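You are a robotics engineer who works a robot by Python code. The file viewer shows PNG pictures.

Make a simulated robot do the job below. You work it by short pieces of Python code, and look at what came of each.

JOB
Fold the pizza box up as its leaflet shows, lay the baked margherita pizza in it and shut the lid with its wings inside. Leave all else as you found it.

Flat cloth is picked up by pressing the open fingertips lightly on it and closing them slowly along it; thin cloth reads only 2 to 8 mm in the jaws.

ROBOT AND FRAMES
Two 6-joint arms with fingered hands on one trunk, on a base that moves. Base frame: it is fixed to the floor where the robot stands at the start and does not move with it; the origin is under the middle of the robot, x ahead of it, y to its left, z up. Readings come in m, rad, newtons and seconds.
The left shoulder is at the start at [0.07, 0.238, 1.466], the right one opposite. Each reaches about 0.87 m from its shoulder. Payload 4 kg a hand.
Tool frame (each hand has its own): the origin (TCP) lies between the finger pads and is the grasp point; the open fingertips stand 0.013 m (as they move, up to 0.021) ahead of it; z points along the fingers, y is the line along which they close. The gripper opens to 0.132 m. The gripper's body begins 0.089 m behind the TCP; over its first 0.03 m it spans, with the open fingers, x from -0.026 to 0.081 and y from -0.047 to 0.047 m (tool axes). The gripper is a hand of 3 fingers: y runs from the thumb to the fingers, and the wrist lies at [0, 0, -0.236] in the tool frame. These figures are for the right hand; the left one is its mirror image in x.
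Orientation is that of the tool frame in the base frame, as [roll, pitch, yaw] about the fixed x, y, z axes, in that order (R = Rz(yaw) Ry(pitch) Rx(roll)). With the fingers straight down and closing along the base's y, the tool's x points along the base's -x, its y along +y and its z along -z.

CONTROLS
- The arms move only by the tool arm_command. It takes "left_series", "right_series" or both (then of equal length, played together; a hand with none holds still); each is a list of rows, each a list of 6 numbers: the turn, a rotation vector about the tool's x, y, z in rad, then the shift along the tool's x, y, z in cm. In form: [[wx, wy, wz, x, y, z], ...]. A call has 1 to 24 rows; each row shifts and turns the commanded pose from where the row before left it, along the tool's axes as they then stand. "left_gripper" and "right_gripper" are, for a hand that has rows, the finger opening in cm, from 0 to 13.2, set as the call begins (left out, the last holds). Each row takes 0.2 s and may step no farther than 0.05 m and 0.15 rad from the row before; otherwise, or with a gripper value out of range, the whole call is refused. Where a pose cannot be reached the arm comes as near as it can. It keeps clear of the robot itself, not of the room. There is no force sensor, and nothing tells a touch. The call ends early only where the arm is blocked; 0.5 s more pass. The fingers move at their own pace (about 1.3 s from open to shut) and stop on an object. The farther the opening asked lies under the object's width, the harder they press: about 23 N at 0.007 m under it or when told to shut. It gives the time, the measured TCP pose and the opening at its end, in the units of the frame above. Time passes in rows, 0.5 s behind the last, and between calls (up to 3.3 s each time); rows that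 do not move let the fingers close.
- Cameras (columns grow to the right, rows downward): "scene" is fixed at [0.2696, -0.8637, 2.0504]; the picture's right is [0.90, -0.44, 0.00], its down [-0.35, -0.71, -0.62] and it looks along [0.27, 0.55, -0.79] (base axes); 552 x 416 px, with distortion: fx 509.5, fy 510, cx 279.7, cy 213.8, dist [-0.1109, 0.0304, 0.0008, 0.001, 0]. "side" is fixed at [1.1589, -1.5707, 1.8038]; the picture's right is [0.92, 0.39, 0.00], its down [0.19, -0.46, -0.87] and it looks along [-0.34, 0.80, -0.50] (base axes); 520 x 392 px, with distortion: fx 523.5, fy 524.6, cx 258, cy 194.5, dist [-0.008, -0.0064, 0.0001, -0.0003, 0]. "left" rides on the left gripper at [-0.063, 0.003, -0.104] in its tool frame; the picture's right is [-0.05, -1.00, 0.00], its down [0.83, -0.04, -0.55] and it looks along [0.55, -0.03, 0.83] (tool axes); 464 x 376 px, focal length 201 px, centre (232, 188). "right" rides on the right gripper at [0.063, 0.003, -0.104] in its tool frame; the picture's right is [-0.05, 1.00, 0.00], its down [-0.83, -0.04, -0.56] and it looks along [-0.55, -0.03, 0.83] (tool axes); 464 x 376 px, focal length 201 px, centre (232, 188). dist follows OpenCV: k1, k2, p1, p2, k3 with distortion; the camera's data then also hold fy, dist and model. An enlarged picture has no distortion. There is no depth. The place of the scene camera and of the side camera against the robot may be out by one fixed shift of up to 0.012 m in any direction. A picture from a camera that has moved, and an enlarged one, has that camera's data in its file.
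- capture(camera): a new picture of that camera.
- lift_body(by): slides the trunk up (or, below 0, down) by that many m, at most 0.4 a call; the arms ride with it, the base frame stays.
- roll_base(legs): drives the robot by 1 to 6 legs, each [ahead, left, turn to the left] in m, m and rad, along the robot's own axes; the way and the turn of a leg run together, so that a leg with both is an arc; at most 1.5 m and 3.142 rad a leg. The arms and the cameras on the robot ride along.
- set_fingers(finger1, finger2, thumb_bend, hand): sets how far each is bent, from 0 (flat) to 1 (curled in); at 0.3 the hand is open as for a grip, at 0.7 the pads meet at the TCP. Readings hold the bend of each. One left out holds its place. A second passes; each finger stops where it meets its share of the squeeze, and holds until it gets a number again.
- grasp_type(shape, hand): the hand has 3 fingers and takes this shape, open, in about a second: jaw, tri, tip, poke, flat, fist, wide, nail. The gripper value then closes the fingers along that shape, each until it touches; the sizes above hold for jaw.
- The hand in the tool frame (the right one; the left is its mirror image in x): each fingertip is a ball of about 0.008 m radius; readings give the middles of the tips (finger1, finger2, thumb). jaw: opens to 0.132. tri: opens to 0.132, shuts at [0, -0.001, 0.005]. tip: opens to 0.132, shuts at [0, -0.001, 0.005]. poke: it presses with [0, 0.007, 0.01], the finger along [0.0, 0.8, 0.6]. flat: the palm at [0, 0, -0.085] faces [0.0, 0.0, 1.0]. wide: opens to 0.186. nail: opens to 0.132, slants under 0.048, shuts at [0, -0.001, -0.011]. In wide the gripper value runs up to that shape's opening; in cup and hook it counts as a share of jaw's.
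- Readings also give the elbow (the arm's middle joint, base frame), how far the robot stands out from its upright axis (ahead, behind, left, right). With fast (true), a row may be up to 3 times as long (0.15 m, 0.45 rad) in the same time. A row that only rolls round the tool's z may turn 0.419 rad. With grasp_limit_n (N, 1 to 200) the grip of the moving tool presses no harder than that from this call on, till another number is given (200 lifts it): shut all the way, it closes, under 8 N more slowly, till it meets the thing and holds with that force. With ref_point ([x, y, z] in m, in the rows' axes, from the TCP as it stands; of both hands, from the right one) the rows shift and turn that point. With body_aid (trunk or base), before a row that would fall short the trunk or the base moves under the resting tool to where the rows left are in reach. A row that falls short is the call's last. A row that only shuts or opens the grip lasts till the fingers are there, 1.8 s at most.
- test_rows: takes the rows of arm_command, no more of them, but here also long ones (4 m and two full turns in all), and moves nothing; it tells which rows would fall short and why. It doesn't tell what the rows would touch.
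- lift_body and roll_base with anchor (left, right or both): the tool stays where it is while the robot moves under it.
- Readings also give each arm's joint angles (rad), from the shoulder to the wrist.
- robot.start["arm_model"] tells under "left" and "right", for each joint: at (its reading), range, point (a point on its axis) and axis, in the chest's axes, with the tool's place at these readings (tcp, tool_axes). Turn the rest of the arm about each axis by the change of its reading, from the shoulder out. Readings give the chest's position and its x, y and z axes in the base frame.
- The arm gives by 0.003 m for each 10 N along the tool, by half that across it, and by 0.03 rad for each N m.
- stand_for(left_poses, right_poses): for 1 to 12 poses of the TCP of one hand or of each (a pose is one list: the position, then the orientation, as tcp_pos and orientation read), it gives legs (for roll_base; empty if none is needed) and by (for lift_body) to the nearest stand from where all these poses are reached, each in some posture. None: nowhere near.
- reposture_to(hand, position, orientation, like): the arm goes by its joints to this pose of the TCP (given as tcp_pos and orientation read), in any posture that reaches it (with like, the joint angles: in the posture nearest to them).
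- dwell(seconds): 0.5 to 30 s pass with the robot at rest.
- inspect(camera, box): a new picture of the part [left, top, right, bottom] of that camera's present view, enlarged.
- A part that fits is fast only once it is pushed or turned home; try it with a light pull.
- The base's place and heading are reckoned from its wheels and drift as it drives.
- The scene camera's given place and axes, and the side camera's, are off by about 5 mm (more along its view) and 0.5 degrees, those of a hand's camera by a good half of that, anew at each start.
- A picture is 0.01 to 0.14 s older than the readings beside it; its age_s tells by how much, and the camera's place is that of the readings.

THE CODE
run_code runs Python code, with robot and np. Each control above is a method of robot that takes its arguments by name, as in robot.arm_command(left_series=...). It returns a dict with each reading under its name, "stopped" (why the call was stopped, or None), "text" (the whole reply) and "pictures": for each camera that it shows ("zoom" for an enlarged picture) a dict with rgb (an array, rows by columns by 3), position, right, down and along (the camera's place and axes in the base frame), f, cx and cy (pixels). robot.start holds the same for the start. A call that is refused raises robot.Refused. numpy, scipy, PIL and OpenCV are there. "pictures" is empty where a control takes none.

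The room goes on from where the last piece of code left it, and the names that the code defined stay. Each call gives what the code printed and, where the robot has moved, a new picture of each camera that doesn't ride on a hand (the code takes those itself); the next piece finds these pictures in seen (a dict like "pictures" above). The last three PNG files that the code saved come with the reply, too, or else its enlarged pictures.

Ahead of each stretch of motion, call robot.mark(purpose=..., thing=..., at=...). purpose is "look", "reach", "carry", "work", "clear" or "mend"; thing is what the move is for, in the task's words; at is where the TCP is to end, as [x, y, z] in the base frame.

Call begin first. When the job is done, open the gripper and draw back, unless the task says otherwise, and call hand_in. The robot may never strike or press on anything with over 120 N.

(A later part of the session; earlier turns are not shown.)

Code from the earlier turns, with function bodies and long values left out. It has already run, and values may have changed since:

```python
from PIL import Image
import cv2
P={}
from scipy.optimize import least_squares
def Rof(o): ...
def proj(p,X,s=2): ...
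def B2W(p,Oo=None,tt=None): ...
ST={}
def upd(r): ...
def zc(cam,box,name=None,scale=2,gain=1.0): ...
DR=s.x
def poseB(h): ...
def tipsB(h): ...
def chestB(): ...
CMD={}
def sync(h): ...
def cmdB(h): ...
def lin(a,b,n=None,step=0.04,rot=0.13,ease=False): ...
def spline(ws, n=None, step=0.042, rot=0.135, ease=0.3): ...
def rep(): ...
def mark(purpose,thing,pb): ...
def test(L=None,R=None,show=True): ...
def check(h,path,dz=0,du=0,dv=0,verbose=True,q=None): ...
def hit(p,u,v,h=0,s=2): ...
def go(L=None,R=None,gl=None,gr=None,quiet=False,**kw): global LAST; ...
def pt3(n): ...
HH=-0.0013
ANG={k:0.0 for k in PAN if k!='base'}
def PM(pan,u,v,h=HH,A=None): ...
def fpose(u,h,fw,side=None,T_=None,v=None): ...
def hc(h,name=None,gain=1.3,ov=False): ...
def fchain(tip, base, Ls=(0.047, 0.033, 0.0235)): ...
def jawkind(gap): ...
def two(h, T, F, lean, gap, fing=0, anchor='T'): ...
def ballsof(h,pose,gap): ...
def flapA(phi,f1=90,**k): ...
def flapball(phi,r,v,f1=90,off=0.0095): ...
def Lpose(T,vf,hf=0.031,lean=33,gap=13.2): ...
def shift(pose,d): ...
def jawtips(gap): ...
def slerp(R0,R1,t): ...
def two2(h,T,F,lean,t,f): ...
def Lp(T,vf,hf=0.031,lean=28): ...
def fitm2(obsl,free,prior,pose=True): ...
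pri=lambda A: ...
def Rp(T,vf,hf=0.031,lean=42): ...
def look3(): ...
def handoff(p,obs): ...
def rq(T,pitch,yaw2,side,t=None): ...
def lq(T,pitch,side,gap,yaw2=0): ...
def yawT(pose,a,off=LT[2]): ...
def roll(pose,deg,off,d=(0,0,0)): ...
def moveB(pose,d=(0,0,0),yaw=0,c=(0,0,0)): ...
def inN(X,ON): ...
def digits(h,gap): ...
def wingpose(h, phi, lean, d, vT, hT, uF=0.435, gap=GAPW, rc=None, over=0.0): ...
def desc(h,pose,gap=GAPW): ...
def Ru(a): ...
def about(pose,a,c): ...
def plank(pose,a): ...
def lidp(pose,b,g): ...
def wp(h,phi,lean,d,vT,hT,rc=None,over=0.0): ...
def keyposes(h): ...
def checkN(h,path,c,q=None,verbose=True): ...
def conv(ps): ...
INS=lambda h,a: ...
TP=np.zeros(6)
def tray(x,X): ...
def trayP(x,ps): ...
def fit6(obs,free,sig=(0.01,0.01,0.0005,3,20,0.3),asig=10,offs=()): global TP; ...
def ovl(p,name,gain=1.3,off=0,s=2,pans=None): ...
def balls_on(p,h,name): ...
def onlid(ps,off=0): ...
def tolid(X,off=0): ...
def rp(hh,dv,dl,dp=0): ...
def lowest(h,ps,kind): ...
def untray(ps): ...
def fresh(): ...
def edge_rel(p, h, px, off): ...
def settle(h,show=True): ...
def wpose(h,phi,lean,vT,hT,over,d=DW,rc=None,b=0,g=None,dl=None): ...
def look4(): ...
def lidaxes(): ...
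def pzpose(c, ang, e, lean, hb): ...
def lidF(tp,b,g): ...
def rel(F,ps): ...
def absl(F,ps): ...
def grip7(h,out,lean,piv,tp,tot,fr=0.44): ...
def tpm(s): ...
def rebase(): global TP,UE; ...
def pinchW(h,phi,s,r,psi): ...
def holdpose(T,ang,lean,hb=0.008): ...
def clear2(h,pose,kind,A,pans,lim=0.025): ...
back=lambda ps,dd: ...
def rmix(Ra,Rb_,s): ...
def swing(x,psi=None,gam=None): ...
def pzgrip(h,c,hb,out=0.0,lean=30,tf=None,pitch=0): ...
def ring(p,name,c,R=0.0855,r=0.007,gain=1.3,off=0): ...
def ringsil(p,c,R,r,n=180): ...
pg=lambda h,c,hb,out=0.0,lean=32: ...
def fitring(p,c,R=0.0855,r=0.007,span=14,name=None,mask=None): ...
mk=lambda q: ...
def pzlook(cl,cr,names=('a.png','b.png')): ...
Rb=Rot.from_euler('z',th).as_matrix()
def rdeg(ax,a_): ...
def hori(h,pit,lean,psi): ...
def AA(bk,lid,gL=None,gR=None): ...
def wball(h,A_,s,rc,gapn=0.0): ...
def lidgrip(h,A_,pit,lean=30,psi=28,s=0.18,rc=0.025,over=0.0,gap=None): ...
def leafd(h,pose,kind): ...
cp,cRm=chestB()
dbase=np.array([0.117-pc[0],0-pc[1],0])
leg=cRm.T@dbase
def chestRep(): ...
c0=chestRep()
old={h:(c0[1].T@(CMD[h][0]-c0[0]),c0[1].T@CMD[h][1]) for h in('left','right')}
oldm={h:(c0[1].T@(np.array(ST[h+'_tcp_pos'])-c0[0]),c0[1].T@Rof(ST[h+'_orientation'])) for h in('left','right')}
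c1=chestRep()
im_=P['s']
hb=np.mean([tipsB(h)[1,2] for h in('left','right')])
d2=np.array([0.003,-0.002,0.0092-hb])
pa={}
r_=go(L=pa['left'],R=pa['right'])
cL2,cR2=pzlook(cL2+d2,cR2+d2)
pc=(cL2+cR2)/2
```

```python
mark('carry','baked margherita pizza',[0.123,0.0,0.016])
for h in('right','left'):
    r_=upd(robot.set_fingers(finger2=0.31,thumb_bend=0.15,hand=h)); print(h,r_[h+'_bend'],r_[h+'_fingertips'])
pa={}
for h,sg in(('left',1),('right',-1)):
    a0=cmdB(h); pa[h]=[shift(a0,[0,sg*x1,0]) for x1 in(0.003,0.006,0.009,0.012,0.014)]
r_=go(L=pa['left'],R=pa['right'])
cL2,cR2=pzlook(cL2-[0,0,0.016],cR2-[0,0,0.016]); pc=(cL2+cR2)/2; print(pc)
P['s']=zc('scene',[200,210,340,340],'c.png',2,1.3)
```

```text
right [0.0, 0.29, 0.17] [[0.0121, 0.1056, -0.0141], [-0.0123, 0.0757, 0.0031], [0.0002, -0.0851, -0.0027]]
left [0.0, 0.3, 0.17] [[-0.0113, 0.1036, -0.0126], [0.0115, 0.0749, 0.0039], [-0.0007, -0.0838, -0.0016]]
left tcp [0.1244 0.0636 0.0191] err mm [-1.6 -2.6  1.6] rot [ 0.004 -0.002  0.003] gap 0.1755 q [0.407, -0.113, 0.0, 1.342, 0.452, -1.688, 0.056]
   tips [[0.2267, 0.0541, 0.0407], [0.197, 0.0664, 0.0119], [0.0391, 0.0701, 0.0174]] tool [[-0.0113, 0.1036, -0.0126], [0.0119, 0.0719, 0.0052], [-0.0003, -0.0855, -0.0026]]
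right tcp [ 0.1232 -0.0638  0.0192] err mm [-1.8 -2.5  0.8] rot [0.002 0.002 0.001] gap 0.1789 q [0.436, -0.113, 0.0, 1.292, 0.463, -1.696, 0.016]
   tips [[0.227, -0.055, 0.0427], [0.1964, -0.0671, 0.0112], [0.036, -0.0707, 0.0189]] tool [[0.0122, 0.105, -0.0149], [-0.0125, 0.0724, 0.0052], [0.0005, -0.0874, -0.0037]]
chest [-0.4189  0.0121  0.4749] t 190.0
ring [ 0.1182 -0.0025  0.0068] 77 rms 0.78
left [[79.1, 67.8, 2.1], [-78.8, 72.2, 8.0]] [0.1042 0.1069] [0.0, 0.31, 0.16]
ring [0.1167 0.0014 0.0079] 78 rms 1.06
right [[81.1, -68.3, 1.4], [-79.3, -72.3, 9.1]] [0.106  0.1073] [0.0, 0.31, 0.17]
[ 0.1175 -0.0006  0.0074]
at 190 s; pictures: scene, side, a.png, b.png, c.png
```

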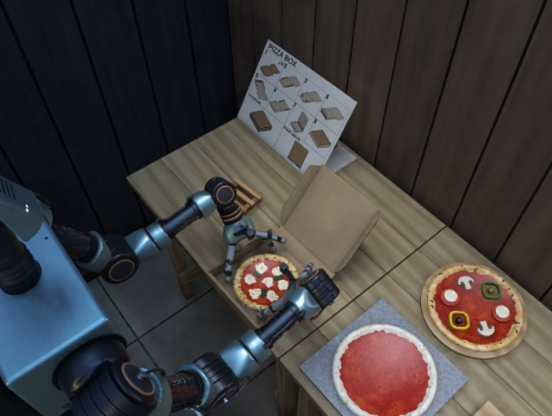

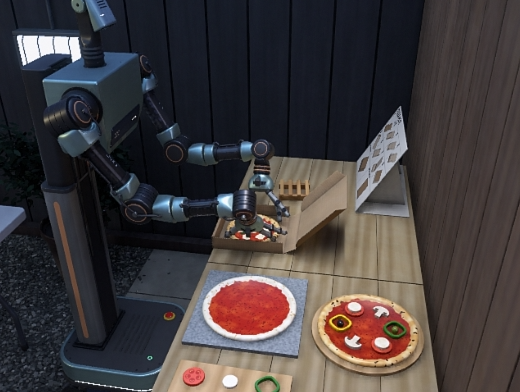

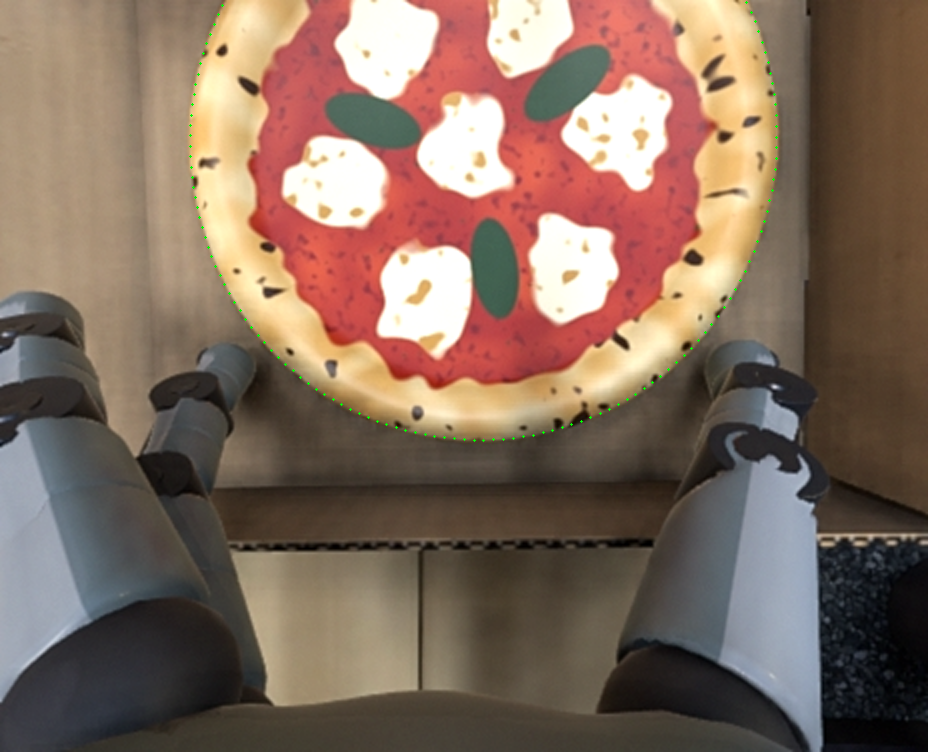

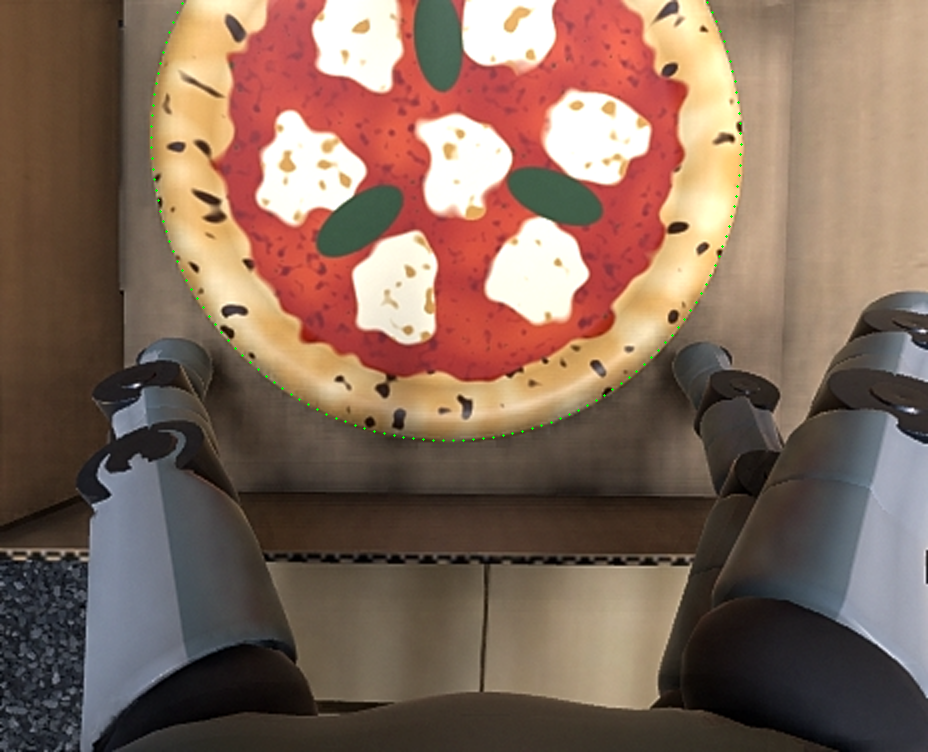

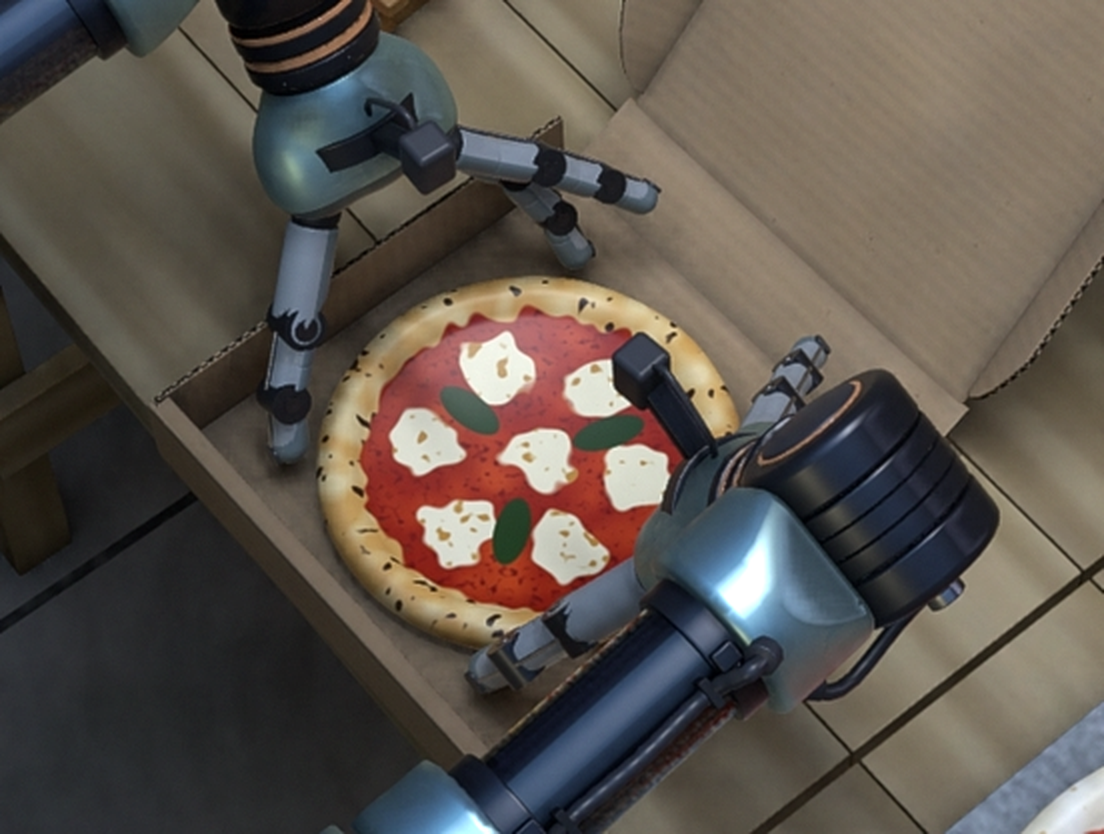

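```python
pl,pr=P['l'],P['r']
print('L front',hit(pl,807,100),hit(pl,805,340),'back',hit(pl,140,100),hit(pl,148,280),'wall bottom',hit(pl,300,487),hit(pl,660,481),'top',hit(pl,240,547,h=0.0414),hit(pl,900,541,h=0.0414))
print('R front',hit(pr,123,100),hit(pr,124,340),'back',hit(pr,793,60),hit(pr,785,300),'wall bottom',hit(pr,300,493),hit(pr,700,497),'top',hit(pr,50,555,h=0.0414),hit(pr,680,561,h=0.0414))
print(DR)
G8=5.3; K8=jawkind(G8); print(digits('left',G8),K8)
```

```text
L front [ 0.0091 -0.0197  0.    ] [0.0093 0.0594 0.    ] back [ 0.2336 -0.0276  0.    ] [0.2336 0.0338 0.    ] wall bottom [0.1826 0.1071 0.    ] [0.0578 0.1067 0.    ] top [0.1797 0.1094 0.0414] [0.0201 0.1094 0.0414]
R front [0.0072 0.0195 0.    ] [ 0.0074 -0.0605  0.    ] back [0.233  0.0399 0.    ] [ 0.2337 -0.0416  0.    ] wall bottom [ 0.0674 -0.1118  0.    ] [ 0.2066 -0.1109  0.    ] top [ 0.0238 -0.1144  0.0414] [ 0.1767 -0.1137  0.0414]
[ 0.001   0.0026 -0.0009  0.0151]
(array([ 0.    , -0.0352,  0.0057]), array([-0.012 ,  0.0344,  0.0063]), array([ 0.    ,  0.4454, -0.8953])) ([(np.float64(-0.03), np.float64(-0.088)), (np.float64(-0.052765133575571305), np.float64(-0.04688128536436971)), (np.float64(-0.04758401319605805), np.float64(-0.014290550613324397)), (np.float64(-0.035188235294117645), np.float64(0.005674285714285714))], [(np.float64(0.036), np.float64(-0.092)), (np.float64(0.050474056739421756), np.float64(-0.04728421216724456)), (np.float64(0.04485486081522352), np.float64(-0.014766145847651166)), (np.float64(0.03438823529411764), np.float64(0.006274285714285714))])
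at 190 s; pictures: none, as the robot has not moved
```

```python
DR[:3]-=Rb@np.array([0.0045,-0.003,0]); settle('left',False); settle('right',False); sync('left'); sync('right'); rep()
G8=6.0; K8=jawkind(G8); T8={h:digits(h,G8) for h in('left','right')}
aT=np.r_[0,np.array(K8[0][-2])-np.array(K8[0][-1])]; aT/=np.linalg.norm(aT); print(aT)
def lidfr(A_):
    o_=tray(TP,PM('lid',0.274,0,HH,A_)); es=tray(TP,PM('lid',1.274,0,HH,A_))-o_; ev_=tray(TP,PM('lid',0.274,1,HH,A_))-o_
    return o_,es,ev_,np.cross(es,ev_)      # hinge, along lid, left, towards the wings' side
def edgegrip(h,A_,pit,lean,psi,s=0.182,d=0.007,out=0.0):
    sg=1 if h=='left' else -1; R_=hori(h,pit,lean,psi); a_=R_@aT; o_,es,ev_,ed=lidfr(A_)
    E=tray(TP,PM('gL' if sg>0 else 'gR',0.274+s,sg*0.1417,HH-0.0013,A_)); m_=np.cross(a_,es); m_/=np.linalg.norm(m_); m_*=np.sign(m_@ev_*sg)
    B=E+m_*0.0095-a_*d/(a_@ed); B+=es*(s-(B-o_)@es); return (B+sg*ev_*out-R_@T8[h][0],R_)
def ballof(h,ps): return ps[0]+ps[1]@T8[h][0]
def inlid(X,A_):
    o_,es,ev_,ed=lidfr(A_); return np.round((np.asarray(X)-o_)@np.c_[es,ev_,ed],4)
pre8={}; up8={}; ap8={}
for h,sg in(('left',1),('right',-1)):
    a0=cmdB(h); up8[h]=[shift(a0,np.array([0.0,sg*0.002,0.014])),shift(a0,np.array([0.004,sg*0.008,0.040])),shift(a0,np.array([0.012,sg*0.014,0.058]))]
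    pre8[h]=edgegrip(h,ANG,47,13,2,out=0.010); g_=edgegrip(h,ANG,47,13,2)
    print(h,'ball',inlid(ballof(h,g_),ANG),clear2(h,g_,K8,ANG,['lid','gL','gR'],0.04),leafd(h,pre8[h],K8))
    o_,es,ev_,ed=lidfr(ANG)
    w1=(pre8[h][0]+ed*0.055-es*0.085+sg*ev_*0.0,rmix(a0[1],pre8[h][1],0.7)); w2=shift(pre8[h],ed*0.025-es*0.012+sg*ev_*0.004)
    ap8[h]=spline([up8[h][-1],w1,w2,pre8[h]],n=11)
    check(h,up8[h]+ap8[h])
    for ps in ap8[h]: print('  ',np.round(ps[0],3),clear2(h,ps,K8,ANG,['lid','gL','gR','wL','wR'],0.03))
t=test(up8['left']+ap8['left'],up8['right']+ap8['right'])
```

```text
left tcp [0.1202 0.0658 0.0163] err mm [0. 0. 0.] rot [ 0. -0. -0.] gap 0.1755 q [0.407, -0.113, 0.0, 1.342, 0.452, -1.688, 0.056]
   tips [[0.2225, 0.0559, 0.0377], [0.1928, 0.0683, 0.0089], [0.0349, 0.0727, 0.0148]] tool [[-0.0113, 0.1036, -0.0126], [0.0119, 0.0719, 0.0052], [-0.0003, -0.0855, -0.0026]]
right tcp [ 0.1201 -0.0608  0.0173] err mm [0. 0. 0.] rot [ 0.  0. -0.] gap 0.1789 q [0.436, -0.113, 0.0, 1.292, 0.463, -1.696, 0.016]
   tips [[0.2239, -0.0518, 0.0408], [0.1933, -0.064, 0.0093], [0.0329, -0.0679, 0.0171]] tool [[0.0122, 0.105, -0.0149], [-0.0125, 0.0724, 0.0052], [0.0005, -0.0874, -0.0037]]
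chest [-0.4234  0.0151  0.4749] t 190.0
[ 0.     -0.4903 -0.8715]
left ball [0.182  0.1329 0.0204] {'lid': ('th.tip', 21.8), 'gL': ('th.2', 0.2)} ('f2.tip', 0.13)
left 14 err 0.0000 margin 0.19 chest 0.071 elbow 0.93 q [ 0.91 -0.08  0.    0.93  0.15 -1.02 -0.09]
   [0.149 0.09  0.086] {}
   [0.17  0.102 0.1  ] {}
   [0.193 0.113 0.115] {}
   [0.218 0.124 0.13 ] {}
   [0.245 0.132 0.146] {}
   [0.273 0.139 0.161] {}
   [0.3   0.143 0.176] {}
   [0.327 0.145 0.192] {'gL': ('f1.tip', 24.6)}
   [0.353 0.147 0.206] {'gL': ('th.tip', 25.1)}
   [0.377 0.147 0.209] {'gL': ('th.tip', 14.0)}
   [0.398 0.143 0.201] {'gL': ('th.2', 9.6)}
right ball [ 0.182  -0.1387  0.0158] {'lid': ('th.tip', 24.2), 'gR': ('th.2', 0.1)} ('f2.tip', 0.119)
right 14 err 0.0000 margin 0.19 chest 0.094 elbow 0.81 q [ 0.97 -0.06  0.    0.81  0.22 -0.97 -0.17]
   [ 0.15  -0.087  0.086] {}
   [ 0.17  -0.101  0.099] {}
   [ 0.194 -0.114  0.113] {}
   [ 0.22  -0.126  0.128] {}
   [ 0.247 -0.137  0.143] {}
   [ 0.275 -0.144  0.158] {}
   [ 0.303 -0.149  0.172] {}
   [ 0.33  -0.151  0.189] {'gR': ('f1.tip', 24.5)}
   [ 0.356 -0.152  0.202] {'gR': ('th.tip', 25.1)}
   [ 0.38  -0.152  0.206] {'gR': ('th.tip', 13.9)}
   [ 0.402 -0.149  0.198] {'gR': ('th.2', 9.5)}
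every row is in reach
at 190 s; pictures: scene, side
```

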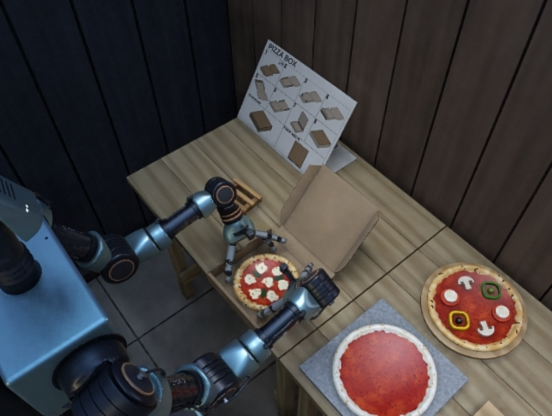

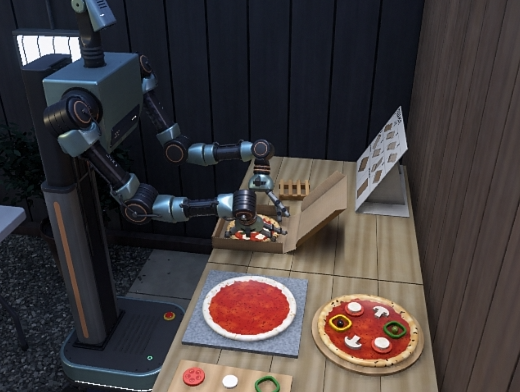

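```python
def bkof(tot_): return float(np.interp(tot_,[47.4,70,90,120,145,160,169],[30.05,41,48,61,73,82,87]))
def sched(tot_):
    return (float(np.interp(tot_,[47,90,130,169],[47,40,28,13])),float(np.interp(tot_,[47,90,130,169],[13,17,25,30])),float(np.interp(tot_,[47,100,130,169],[2,4,14,28])))
def swingpose(h,tot_,wa=100,rc=0.025,over=0.0,s=0.182,sc=None):
    A_=AA(bkof(tot_),tot_-bkof(tot_),wa); pit,le,ps_=sc or sched(tot_)
    return lidgrip(h,A_,pit,le,ps_,s,rc,over,G8),A_
for h in('left','right'):
    pa_=[]
    for tot_ in np.linspace(47.4,168.5,13):
        ps,A_=swingpose(h,tot_); pa_.append(swingpose(h,tot_,over=0.009)[0])
        if h=='left':
            f2_=ps[0]+ps[1]@(T8[h][1]*[-1,1,1]); f1_=ps[0]+ps[1]@T8[h][1]
            print(round(tot_),np.round(ballof(h,ps),3),'f1',inlid(f1_,A_),'f2',inlid(f2_,A_),clear2(h,ps,K8,A_,['lid','gL','wL'],0.012))
    for ps in pa_[::2]: check(h,[ps])
```

```text
47 [0.372 0.112 0.173] f1 [0.258  0.0979 0.0285] f2 [0.2588 0.1212 0.0231] {'gL': ('th.tip', -0.5)}
57 [0.341 0.112 0.192] f1 [0.2569 0.0974 0.0134] f2 [0.2566 0.1207 0.0075] {'gL': ('th.tip', -0.5)}
68 [0.309 0.112 0.206] f1 [ 0.2527  0.097  -0.0012] f2 [ 0.2513  0.1201 -0.0073] {'gL': ('th.tip', -0.5)}
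78 [0.275 0.112 0.213] f1 [ 0.2458  0.0966 -0.0146] f2 [ 0.243   0.1196 -0.0207] {'gL': ('th.tip', -0.5)}
88 [0.24  0.112 0.215] f1 [ 0.2363  0.0961 -0.0264] f2 [ 0.2322  0.1191 -0.0321] {'gL': ('th.tip', -0.5)}
98 [0.206 0.112 0.211] f1 [ 0.2238  0.0958 -0.0367] f2 [ 0.218   0.1185 -0.0419] {'gL': ('th.tip', -0.5)}
108 [0.173 0.112 0.201] f1 [ 0.2099  0.0926 -0.0431] f2 [ 0.2026  0.115  -0.0482] {'gL': ('th.tip', -0.5)}
118 [0.143 0.112 0.186] f1 [ 0.1956  0.0889 -0.0461] f2 [ 0.1868  0.1107 -0.0509] {'gL': ('th.tip', -0.5)}
128 [0.115 0.112 0.166] f1 [ 0.1816  0.0854 -0.0462] f2 [ 0.1711  0.1066 -0.05  ] {'gL': ('th.tip', -0.5)}
138 [0.091 0.112 0.142] f1 [ 0.1675  0.0817 -0.0432] f2 [ 0.1554  0.1023 -0.0456] {'gL': ('th.tip', -0.5)}
148 [0.072 0.112 0.115] f1 [ 0.1546  0.0782 -0.0375] f2 [ 0.1413  0.0981 -0.0379] {'gL': ('th.tip', -0.5)}
158 [0.057 0.112 0.086] f1 [ 0.1437  0.0749 -0.0295] f2 [ 0.1295  0.0941 -0.0275] {'gL': ('th.tip', -0.5)}
168 [0.048 0.112 0.054] f1 [ 0.1351  0.0719 -0.02  ] f2 [ 0.1205  0.0903 -0.0151] {'lid': ('f2.tip', 5.3), 'gL': ('th.tip', -0.5), 'wL': ('th.tip', 1.9)}
left 1 err 0.0000 margin 0.25 chest 0.167 elbow 0.93 q [ 0.91 -0.16  0.    0.93  0.06 -1.02 -0.04]
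left 1 err 0.0000 margin 0.22 chest 0.106 elbow 1.32 q [ 0.77 -0.18  0.    1.32  0.06 -1.33 -0.05]
left 1 err 0.0000 margin 0.19 chest 0.035 elbow 1.62 q [ 0.63 -0.21  0.    1.62  0.06 -1.55 -0.06]
left 1 err 0.0000 margin 0.18 chest -0.007 elbow 1.82 q [ 0.51 -0.22  0.    1.82  0.13 -1.72 -0.1 ]
left 1 err 0.0000 margin 0.19 chest -0.033 elbow 1.95 q [ 0.36 -0.21  0.    1.95  0.22 -1.81 -0.19]
left 1 err 0.0000 margin 0.19 chest -0.011 elbow 1.95 q [ 0.24 -0.18  0.    1.95  0.3  -1.82 -0.29]
left 1 err 0.0000 margin 0.25 chest 0.037 elbow 1.84 q [ 0.18 -0.13  0.    1.84  0.39 -1.76 -0.39]
right 1 err 0.0000 margin 0.26 chest 0.183 elbow 0.87 q [ 0.95 -0.15  0.    0.87  0.12 -1.   -0.1 ]
right 1 err 0.0000 margin 0.24 chest 0.130 elbow 1.28 q [ 0.79 -0.16  0.    1.28  0.12 -1.32 -0.09]
right 1 err 0.0000 margin 0.22 chest 0.072 elbow 1.59 q [ 0.65 -0.18  0.    1.59  0.13 -1.55 -0.09]
right 1 err 0.0000 margin 0.23 chest 0.045 elbow 1.79 q [ 0.53 -0.17  0.    1.79  0.2  -1.72 -0.12]
right 1 err 0.0000 margin 0.20 chest 0.032 elbow 1.91 q [ 0.39 -0.15  0.    1.91  0.3  -1.81 -0.2 ]
right 1 err 0.0000 margin 0.19 chest 0.049 elbow 1.92 q [ 0.27 -0.12  0.    1.92  0.38 -1.82 -0.3 ]
right 1 err 0.0000 margin 0.24 chest 0.086 elbow 1.80 q [ 0.21 -0.08  0.    1.8   0.45 -1.77 -0.42]
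at 190 s; pictures: none, as the robot has not moved
```

```python
mark('clear','baked margherita pizza',[0.132,0.0,0.075])
r_=go(L=up8['left'],R=up8['right'],quiet=True)
mark('reach',"lid's wings",[0.40,0.0,0.20])
r_=go(L=ap8['left'],R=ap8['right'],gl=G8,gr=G8,grasp_limit_n=200)
settle('left'); settle('right')
P['l']=hc('left',None); P['r']=hc('right',None); ovl(P['l'],'a.png',1.3); ovl(P['r'],'b.png',1.3)
P['d']=zc('side',[250,140,380,240],None,2,1.5); ovl(P['d'],'c.png',1.4)
for h in('left','right'): print(h,inlid(tipsB(h),ANG).tolist())
```

```text
left tcp [0.397  0.1446 0.2057] err mm [-1.1  1.7  4.5] rot [ 0.003 -0.002  0.   ] gap 0.0592 q [0.895, -0.077, 0.0, 0.979, 0.15, -1.051, -0.091]
   tips [[0.4234, 0.1302, 0.2308], [0.4283, 0.1538, 0.2288], [0.3741, 0.1452, 0.1745]] tool [[-0.0122, 0.0368, 0.0054], [0.012, 0.0378, 0.005], [0.0002, -0.0385, 0.0043]]
right tcp [ 0.4006 -0.1475  0.2019] err mm [-1.   1.2  3.8] rot [-0.007 -0.003 -0.003] gap 0.0592 q [0.951, -0.072, 0.0, 0.86, 0.201, -0.997, -0.155]
   tips [[0.4276, -0.133, 0.228], [0.4324, -0.1562, 0.2246], [0.3769, -0.1475, 0.1704]] tool [[0.0122, 0.038, 0.0052], [-0.0117, 0.0378, 0.0058], [0.0006, -0.0392, 0.004]]
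chest [-0.4227  0.0149  0.4749] t 193.8
left settled by mm [-0.2 -2.6 -1.2] err to cmd [-1.4 -0.9  3.3]
right settled by mm [ 0.6 -1.7 -1.6] err to cmd [-0.4 -0.5  2.2]
left [[0.2584, 0.1274, 0.0265], [0.2603, 0.151, 0.0214], [0.1836, 0.1428, 0.0249]]
right [[0.2595, -0.1346, 0.0207], [0.2602, -0.1578, 0.0147], [0.1828, -0.1491, 0.0193]]
at 194 s; pictures: scene, side, a.png, b.png, c.png
```

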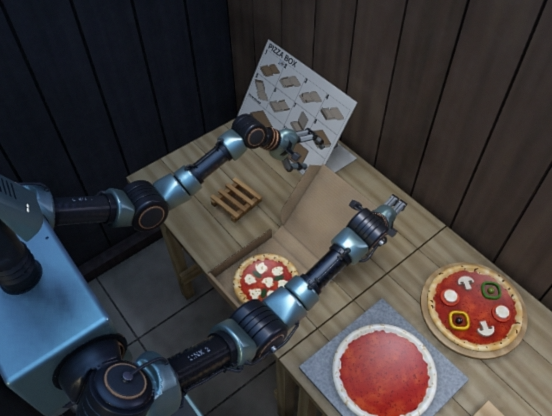

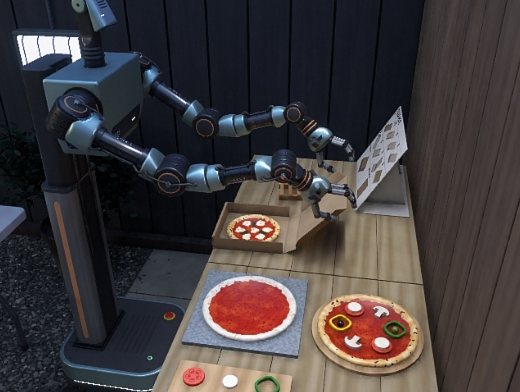

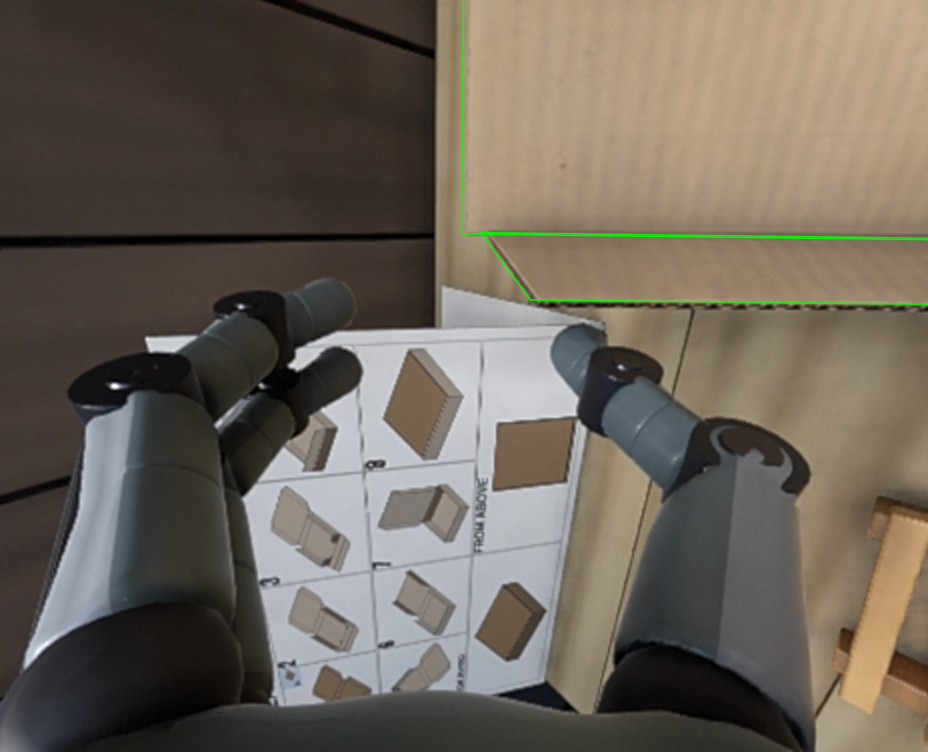

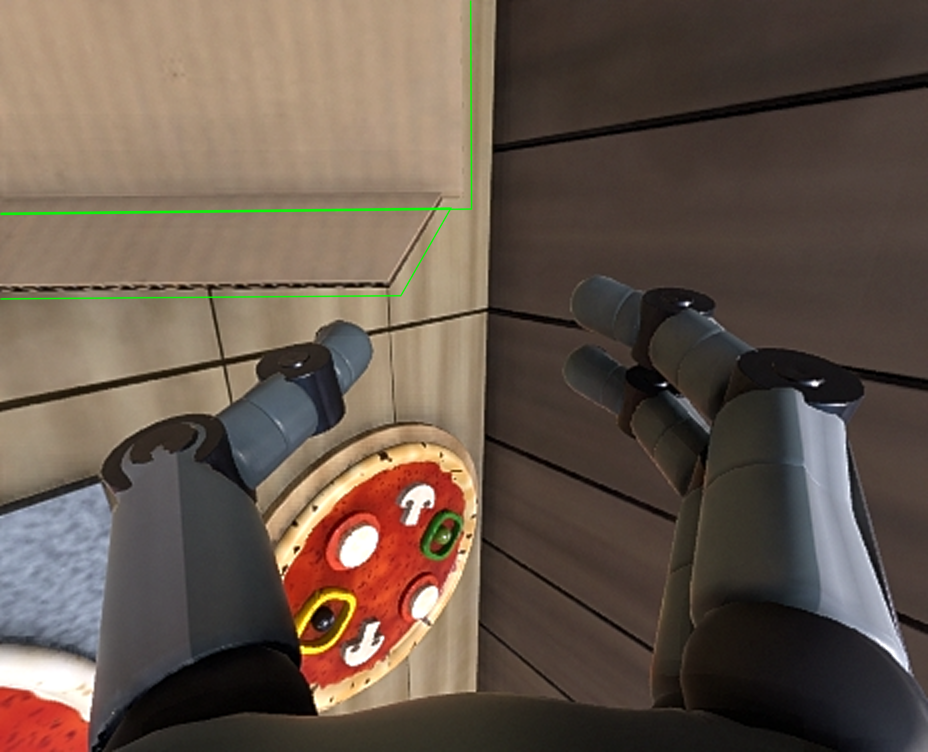

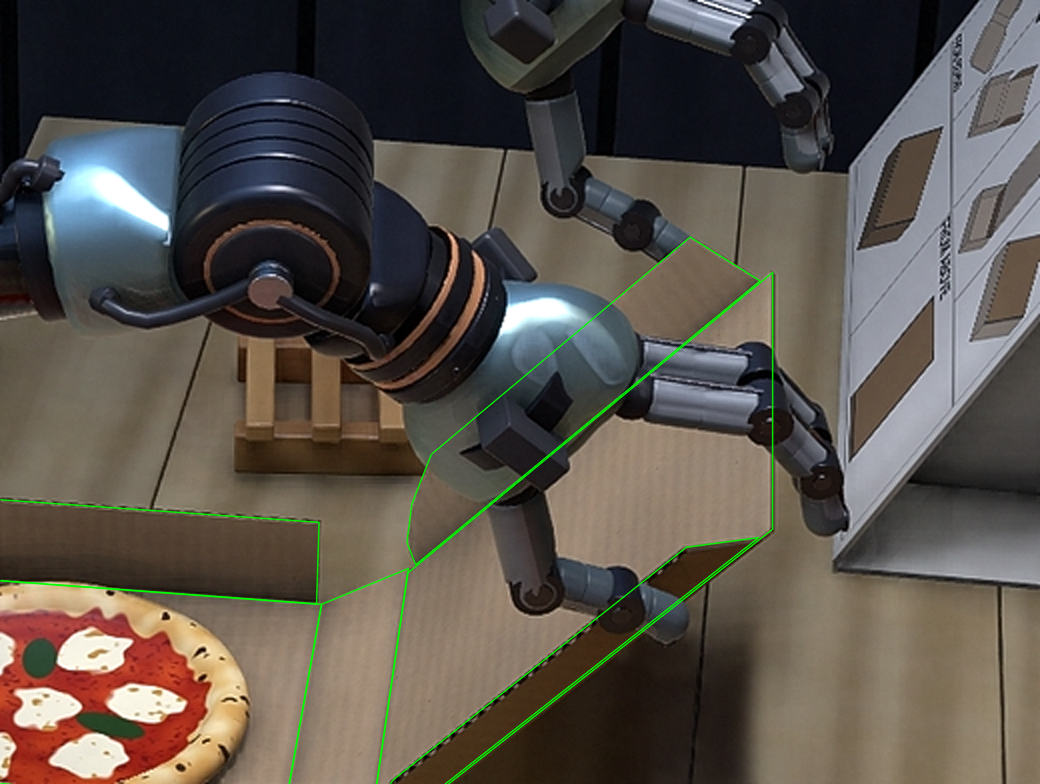

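```python
def showhand(p_,name,gain=1.4,kind=None,offs=None,pans=()):
    im=cv2.resize(np.clip(p_['rgb'].astype(float)*gain,0,255).astype(np.uint8),None,fx=2,fy=2,interpolation=cv2.INTER_CUBIC)
    for h in('left','right'):
        ps=poseB(h); of=(offs or {}).get(h,0)
        for X_,rr in [(t_+of,0.0085) for t_ in tipsB(h)]+[(ps[0]+ps[1]@np.r_[0,j]+of,0.003) for j in (kind or K8)[0][:-1]]:
            Xw=B2W(X_); z_=(Xw-p_['position'])@p_['along']
            if z_>0.02:
                q=proj(p_,Xw); cv2.circle(im,(int(q[0]*16),int(q[1]*16)),int(rr*p_['f']*2/z_*16),(255,255,0),1,cv2.LINE_AA,4)
    Image.fromarray(im).save(name)
P['d']=zc('side',[300,150,360,225],None,2,1.5); showhand(P['d'],'a.png',1.7)
P['s']=zc('scene',[270,120,350,190],None,2,1.5); showhand(P['s'],'b.png',1.4)
P['t']=zc('scene',[335,180,415,250],None,2,1.5); showhand(P['t'],'c.png',1.4)
```

```text
at 194 s; pictures: a.png, b.png, c.png
```

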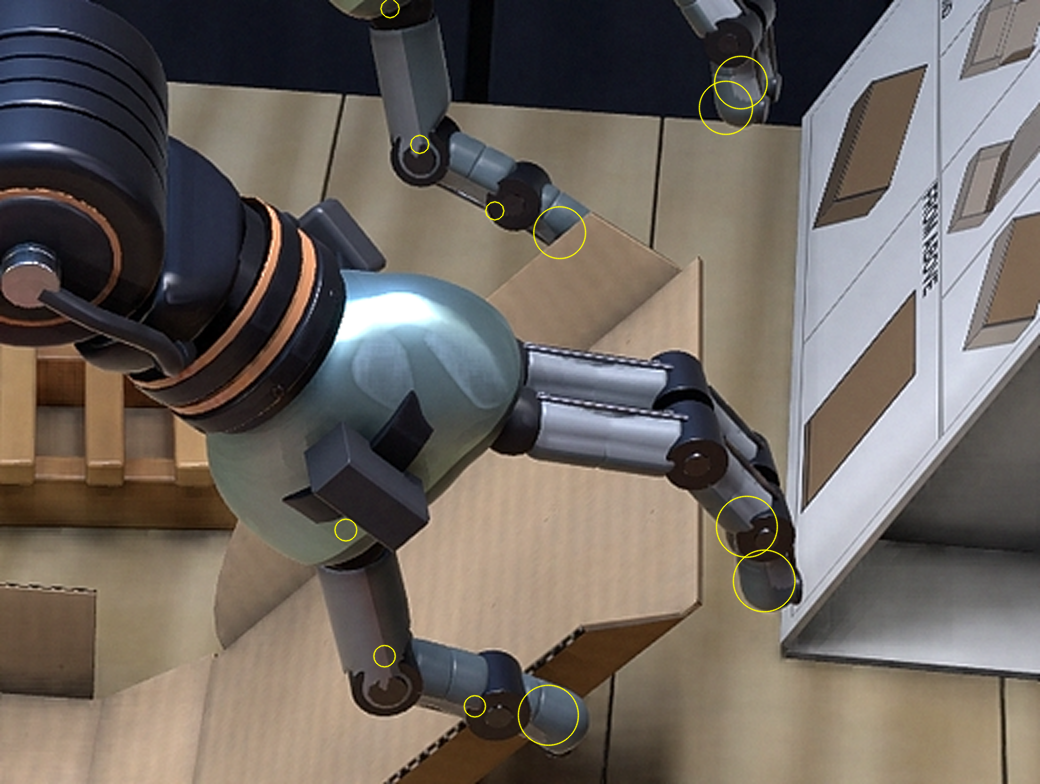

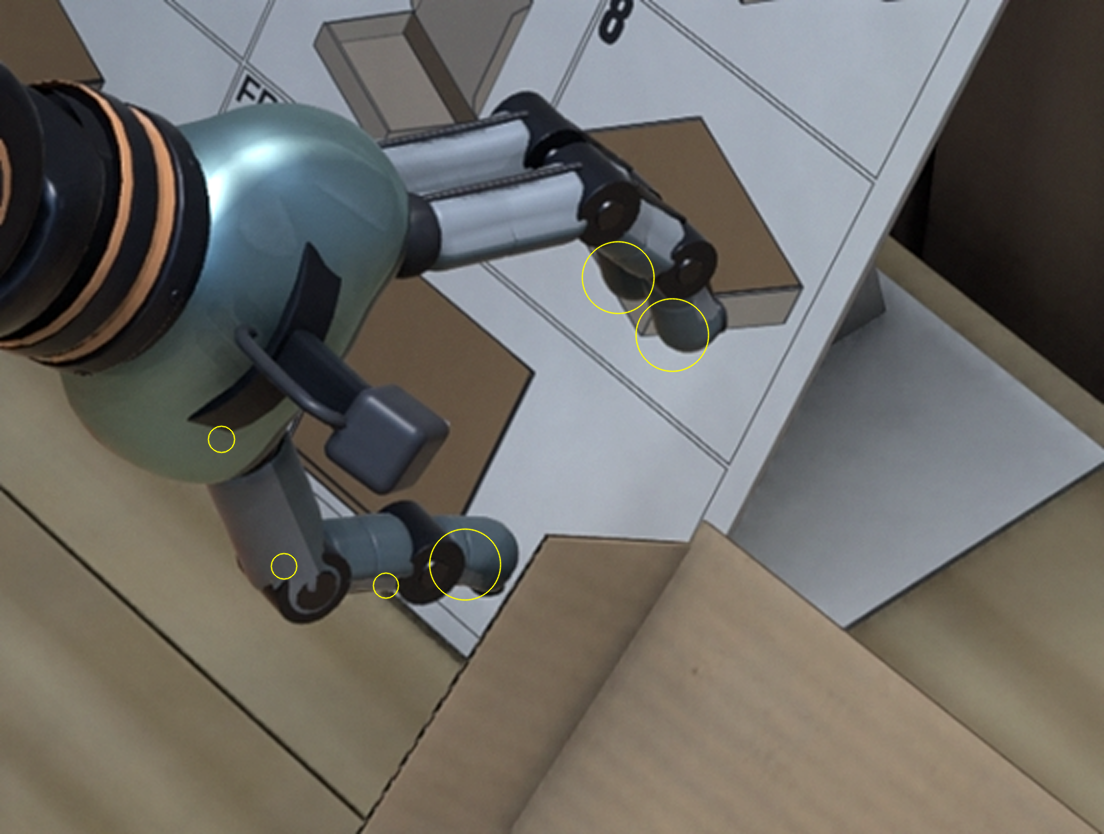

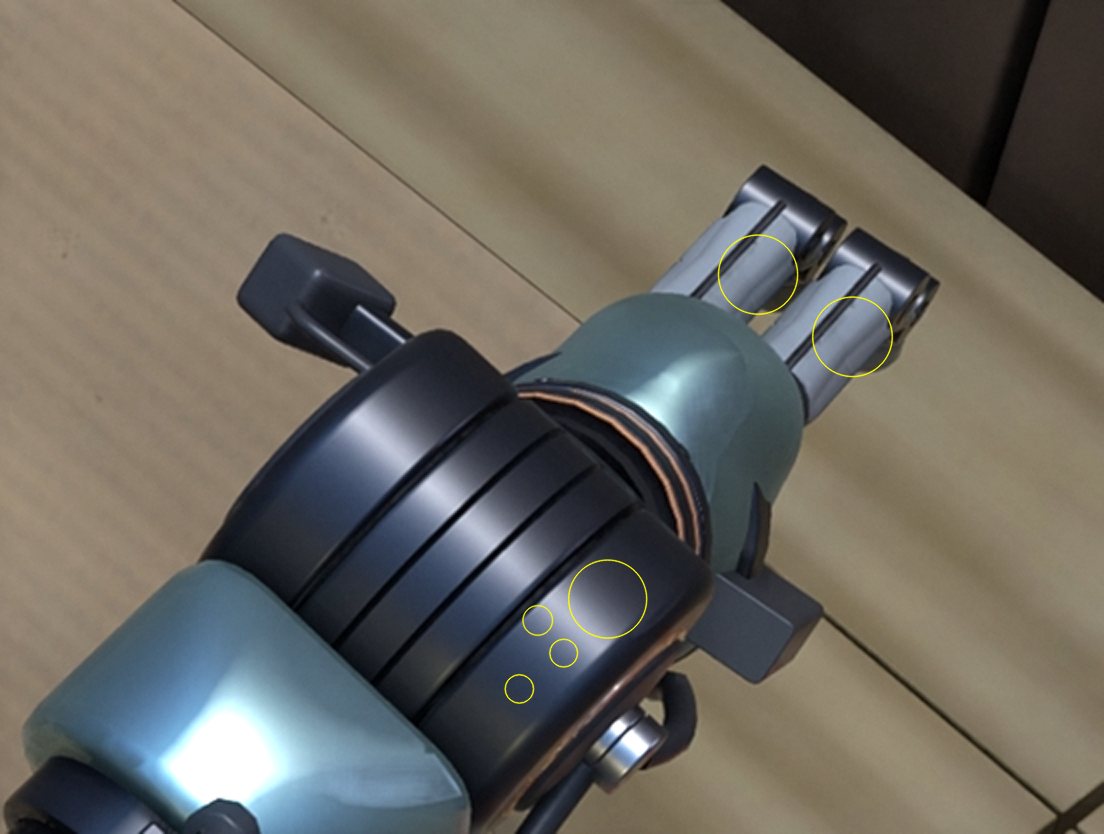

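```python
def fitoff(h,feat,balls,A_=None,wb=0.5):
    # feat: (pic, model point, px,py) in that hand's camera; balls: (pic, tip index, px,py) in fixed cameras. Returns true minus reported hand position
    tp_=tipsB(h)
    def f_(o_):
        r1=[proj(p_,B2W(tray(TP,PM(*m_,A=A_))-o_))-[x1,y1] for p_,m_,x1,y1 in feat]+[wb*(proj(p_,B2W(tp_[i]+o_))-[x1,y1]) for p_,i,x1,y1 in balls]
        return np.r_[np.concatenate(r1),o_/0.005]
    s_=least_squares(f_,np.zeros(3),x_scale=0.001); print(h,'off mm',np.round(s_.x*1000,1),'res',np.round(s_.fun[:-3],1)); return s_.x
OF={}
OF['left']=fitoff('left',[(P['l'],('lid',0.4965,0.1075),467,232),(P['l'],('gL',0.4767,0.1417),536,303),(P['l'],('gL',0.49,0.1075),488,234)],[(P['s'],2,484,553),(P['s'],0,688,320),(P['d'],0,741,100)])
OF['right']=fitoff('right',[(P['r'],('lid',0.4965,-0.1075),462,197),(P['r'],('gR',0.4767,-0.1417),390,285),(P['r'],('gR',0.49,-0.1075),441,197)],[(P['d'],2,558,721),(P['d'],1,766,585)])
for h in('left','right'): print(h,inlid(tipsB(h)+OF[h],ANG).tolist(), 'want',inlid(ballof(h,edgegrip(h,ANG,47,13,2)),ANG))
showhand(P['l'],'a.png',1.3); showhand(P['r'],'b.png',1.3)
```

```text
left off mm [ 3.7 -0.2  0.1] res [ 1.7  2.3  4.5 -1.1  0.4 -0.9 -3.7  1.9 -2.1  3.7 -1.9  4. ]
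right off mm [ 2.4 -3.2  1.2] res [ 1.   0.6 -0.1 -0.8  1.  -0.4 -0.8 -1.6  3.5 -0.9]
left [[0.2609, 0.1272, 0.0238], [0.2629, 0.1508, 0.0188], [0.1862, 0.1426, 0.0222]] want [0.182  0.1329 0.0204]
right [[0.262, -0.1378, 0.0197], [0.2627, -0.1609, 0.0138], [0.1853, -0.1523, 0.0183]] want [ 0.182  -0.1387  0.0158]
at 194 s; pictures: a.png, b.png
```

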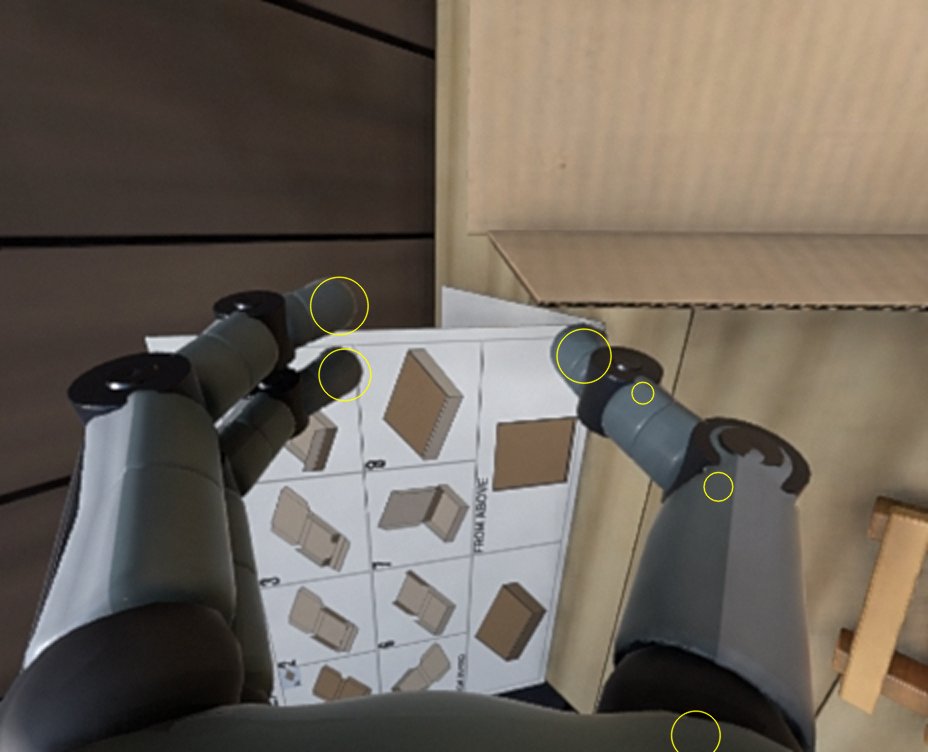

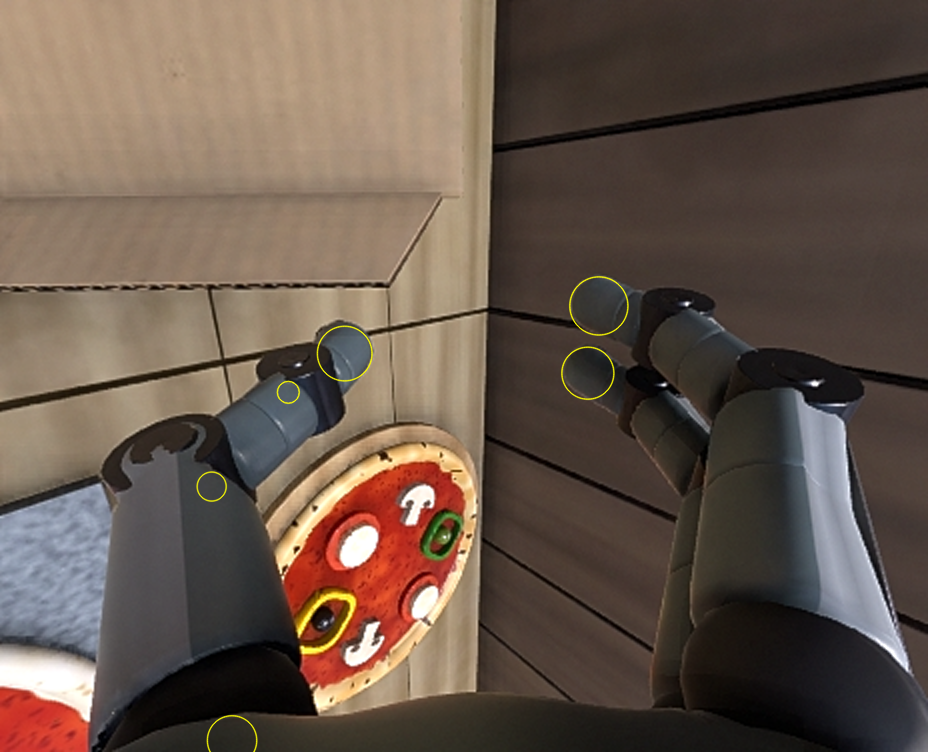

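```python
def truepose(h): p_,R_=poseB(h); return p_+OF[h],R_
CO={h:cmdB(h)[0]-truepose(h)[0] for h in('left','right')}; print(CO)
sq={}
for h,sg,w0,w1 in(('left',1,ANG['gL'],101),('right',-1,ANG['gR'],96)):
    pa_=[]
    for f_,ov in[(0,0),(0.2,0.0012),(0.42,0.0026),(0.64,0.004),(0.84,0.0052),(1.0,0.006)]:
        wa=w0+(w1-w0)*f_; A_=AA(ANG['bk'],ANG['lid'],wa)
        if wa<=80: ps=edgegrip(h,A_,47,13,2,s=0.183,d=0.008)
        else: ps=lidgrip(h,A_,47,13,2,0.183,0.0275-0.003*(wa-80)/20,0,G8)
        print(h,round(wa),inlid(ballof(h,ps),A_))
        pa_.append(shift(ps,CO[h]+[0,-sg*ov,0]))
    sq[h]=[lin(cmdB(h),pa_[0],2)[0]]+pa_
mark('work',"lid's wings",[0.395,0.0,0.205])
r_=go(L=sq['left'],R=sq['right'])
settle('left'); settle('right')
P['l']=hc('left','a.png'); P['r']=hc('right','b.png')
P['d']=zc('side',[200,140,380,275],None,2,1.5); ovl(P['d'],'c.png',1.4,pans=['base','wR','wL','bk','lid'])
for h in('left','right'): print(h,inlid(tipsB(h)+OF[h],ANG).tolist())
```

```text
{'left': array([-0.0023,  0.0011, -0.0034]), 'right': array([-0.002 ,  0.0036, -0.0034])}
left 60 [0.183  0.1327 0.0194]
left 68 [0.183  0.1282 0.0218]
left 77 [0.183  0.1229 0.0237]
left 86 [0.183  0.1186 0.0258]
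left 94 [0.183  0.1148 0.0261]
left 101 [0.183  0.112  0.0259]
right 47 [ 0.183  -0.1385  0.0148]
right 57 [ 0.183  -0.1339  0.0186]
right 68 [ 0.183  -0.1282  0.0218]
right 79 [ 0.183  -0.122   0.0239]
right 88 [ 0.183  -0.1176  0.0259]
right 96 [ 0.183  -0.1141  0.026 ]
left tcp [0.3932 0.1123 0.2054] err mm [0.8 5.3 3.1] rot [ 0.019 -0.004 -0.002] gap 0.0599 q [0.888, -0.14, 0.0, 0.988, 0.066, -1.049, -0.058]
   tips [[0.4201, 0.097, 0.232], [0.4245, 0.1211, 0.2287], [0.3704, 0.1135, 0.1741]] tool [[-0.0127, 0.0385, 0.0048], [0.012, 0.0378, 0.005], [0.0002, -0.0385, 0.0043]]
right tcp [ 0.3919 -0.11    0.2028] err mm [-0.8 -5.6  0.4] rot [-0.023 -0.004 -0.002] gap 0.0596 q [0.918, -0.15, 0.0, 0.925, 0.091, -1.021, -0.101]
   tips [[0.4189, -0.0951, 0.2287], [0.4236, -0.1183, 0.2256], [0.3683, -0.1105, 0.1713]] tool [[0.0122, 0.038, 0.0052], [-0.0117, 0.0378, 0.0058], [0.0006, -0.0392, 0.004]]
chest [-0.4222  0.0143  0.4745] t 195.5
left settled by mm [-0.9 -0.9 -1.1] err to cmd [-0.1  4.4  2. ]
right settled by mm [ 0.8  0.  -0.5] err to cmd [ 0.  -5.5 -0.1]
left [[0.2593, 0.0958, 0.0275], [0.2599, 0.1199, 0.0221], [0.1831, 0.1124, 0.0253]]
right [[0.2575, -0.0981, 0.0272], [0.2585, -0.1213, 0.0216], [0.181, -0.1138, 0.0258]]
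at 196 s; pictures: scene, side, a.png, b.png, c.png
```

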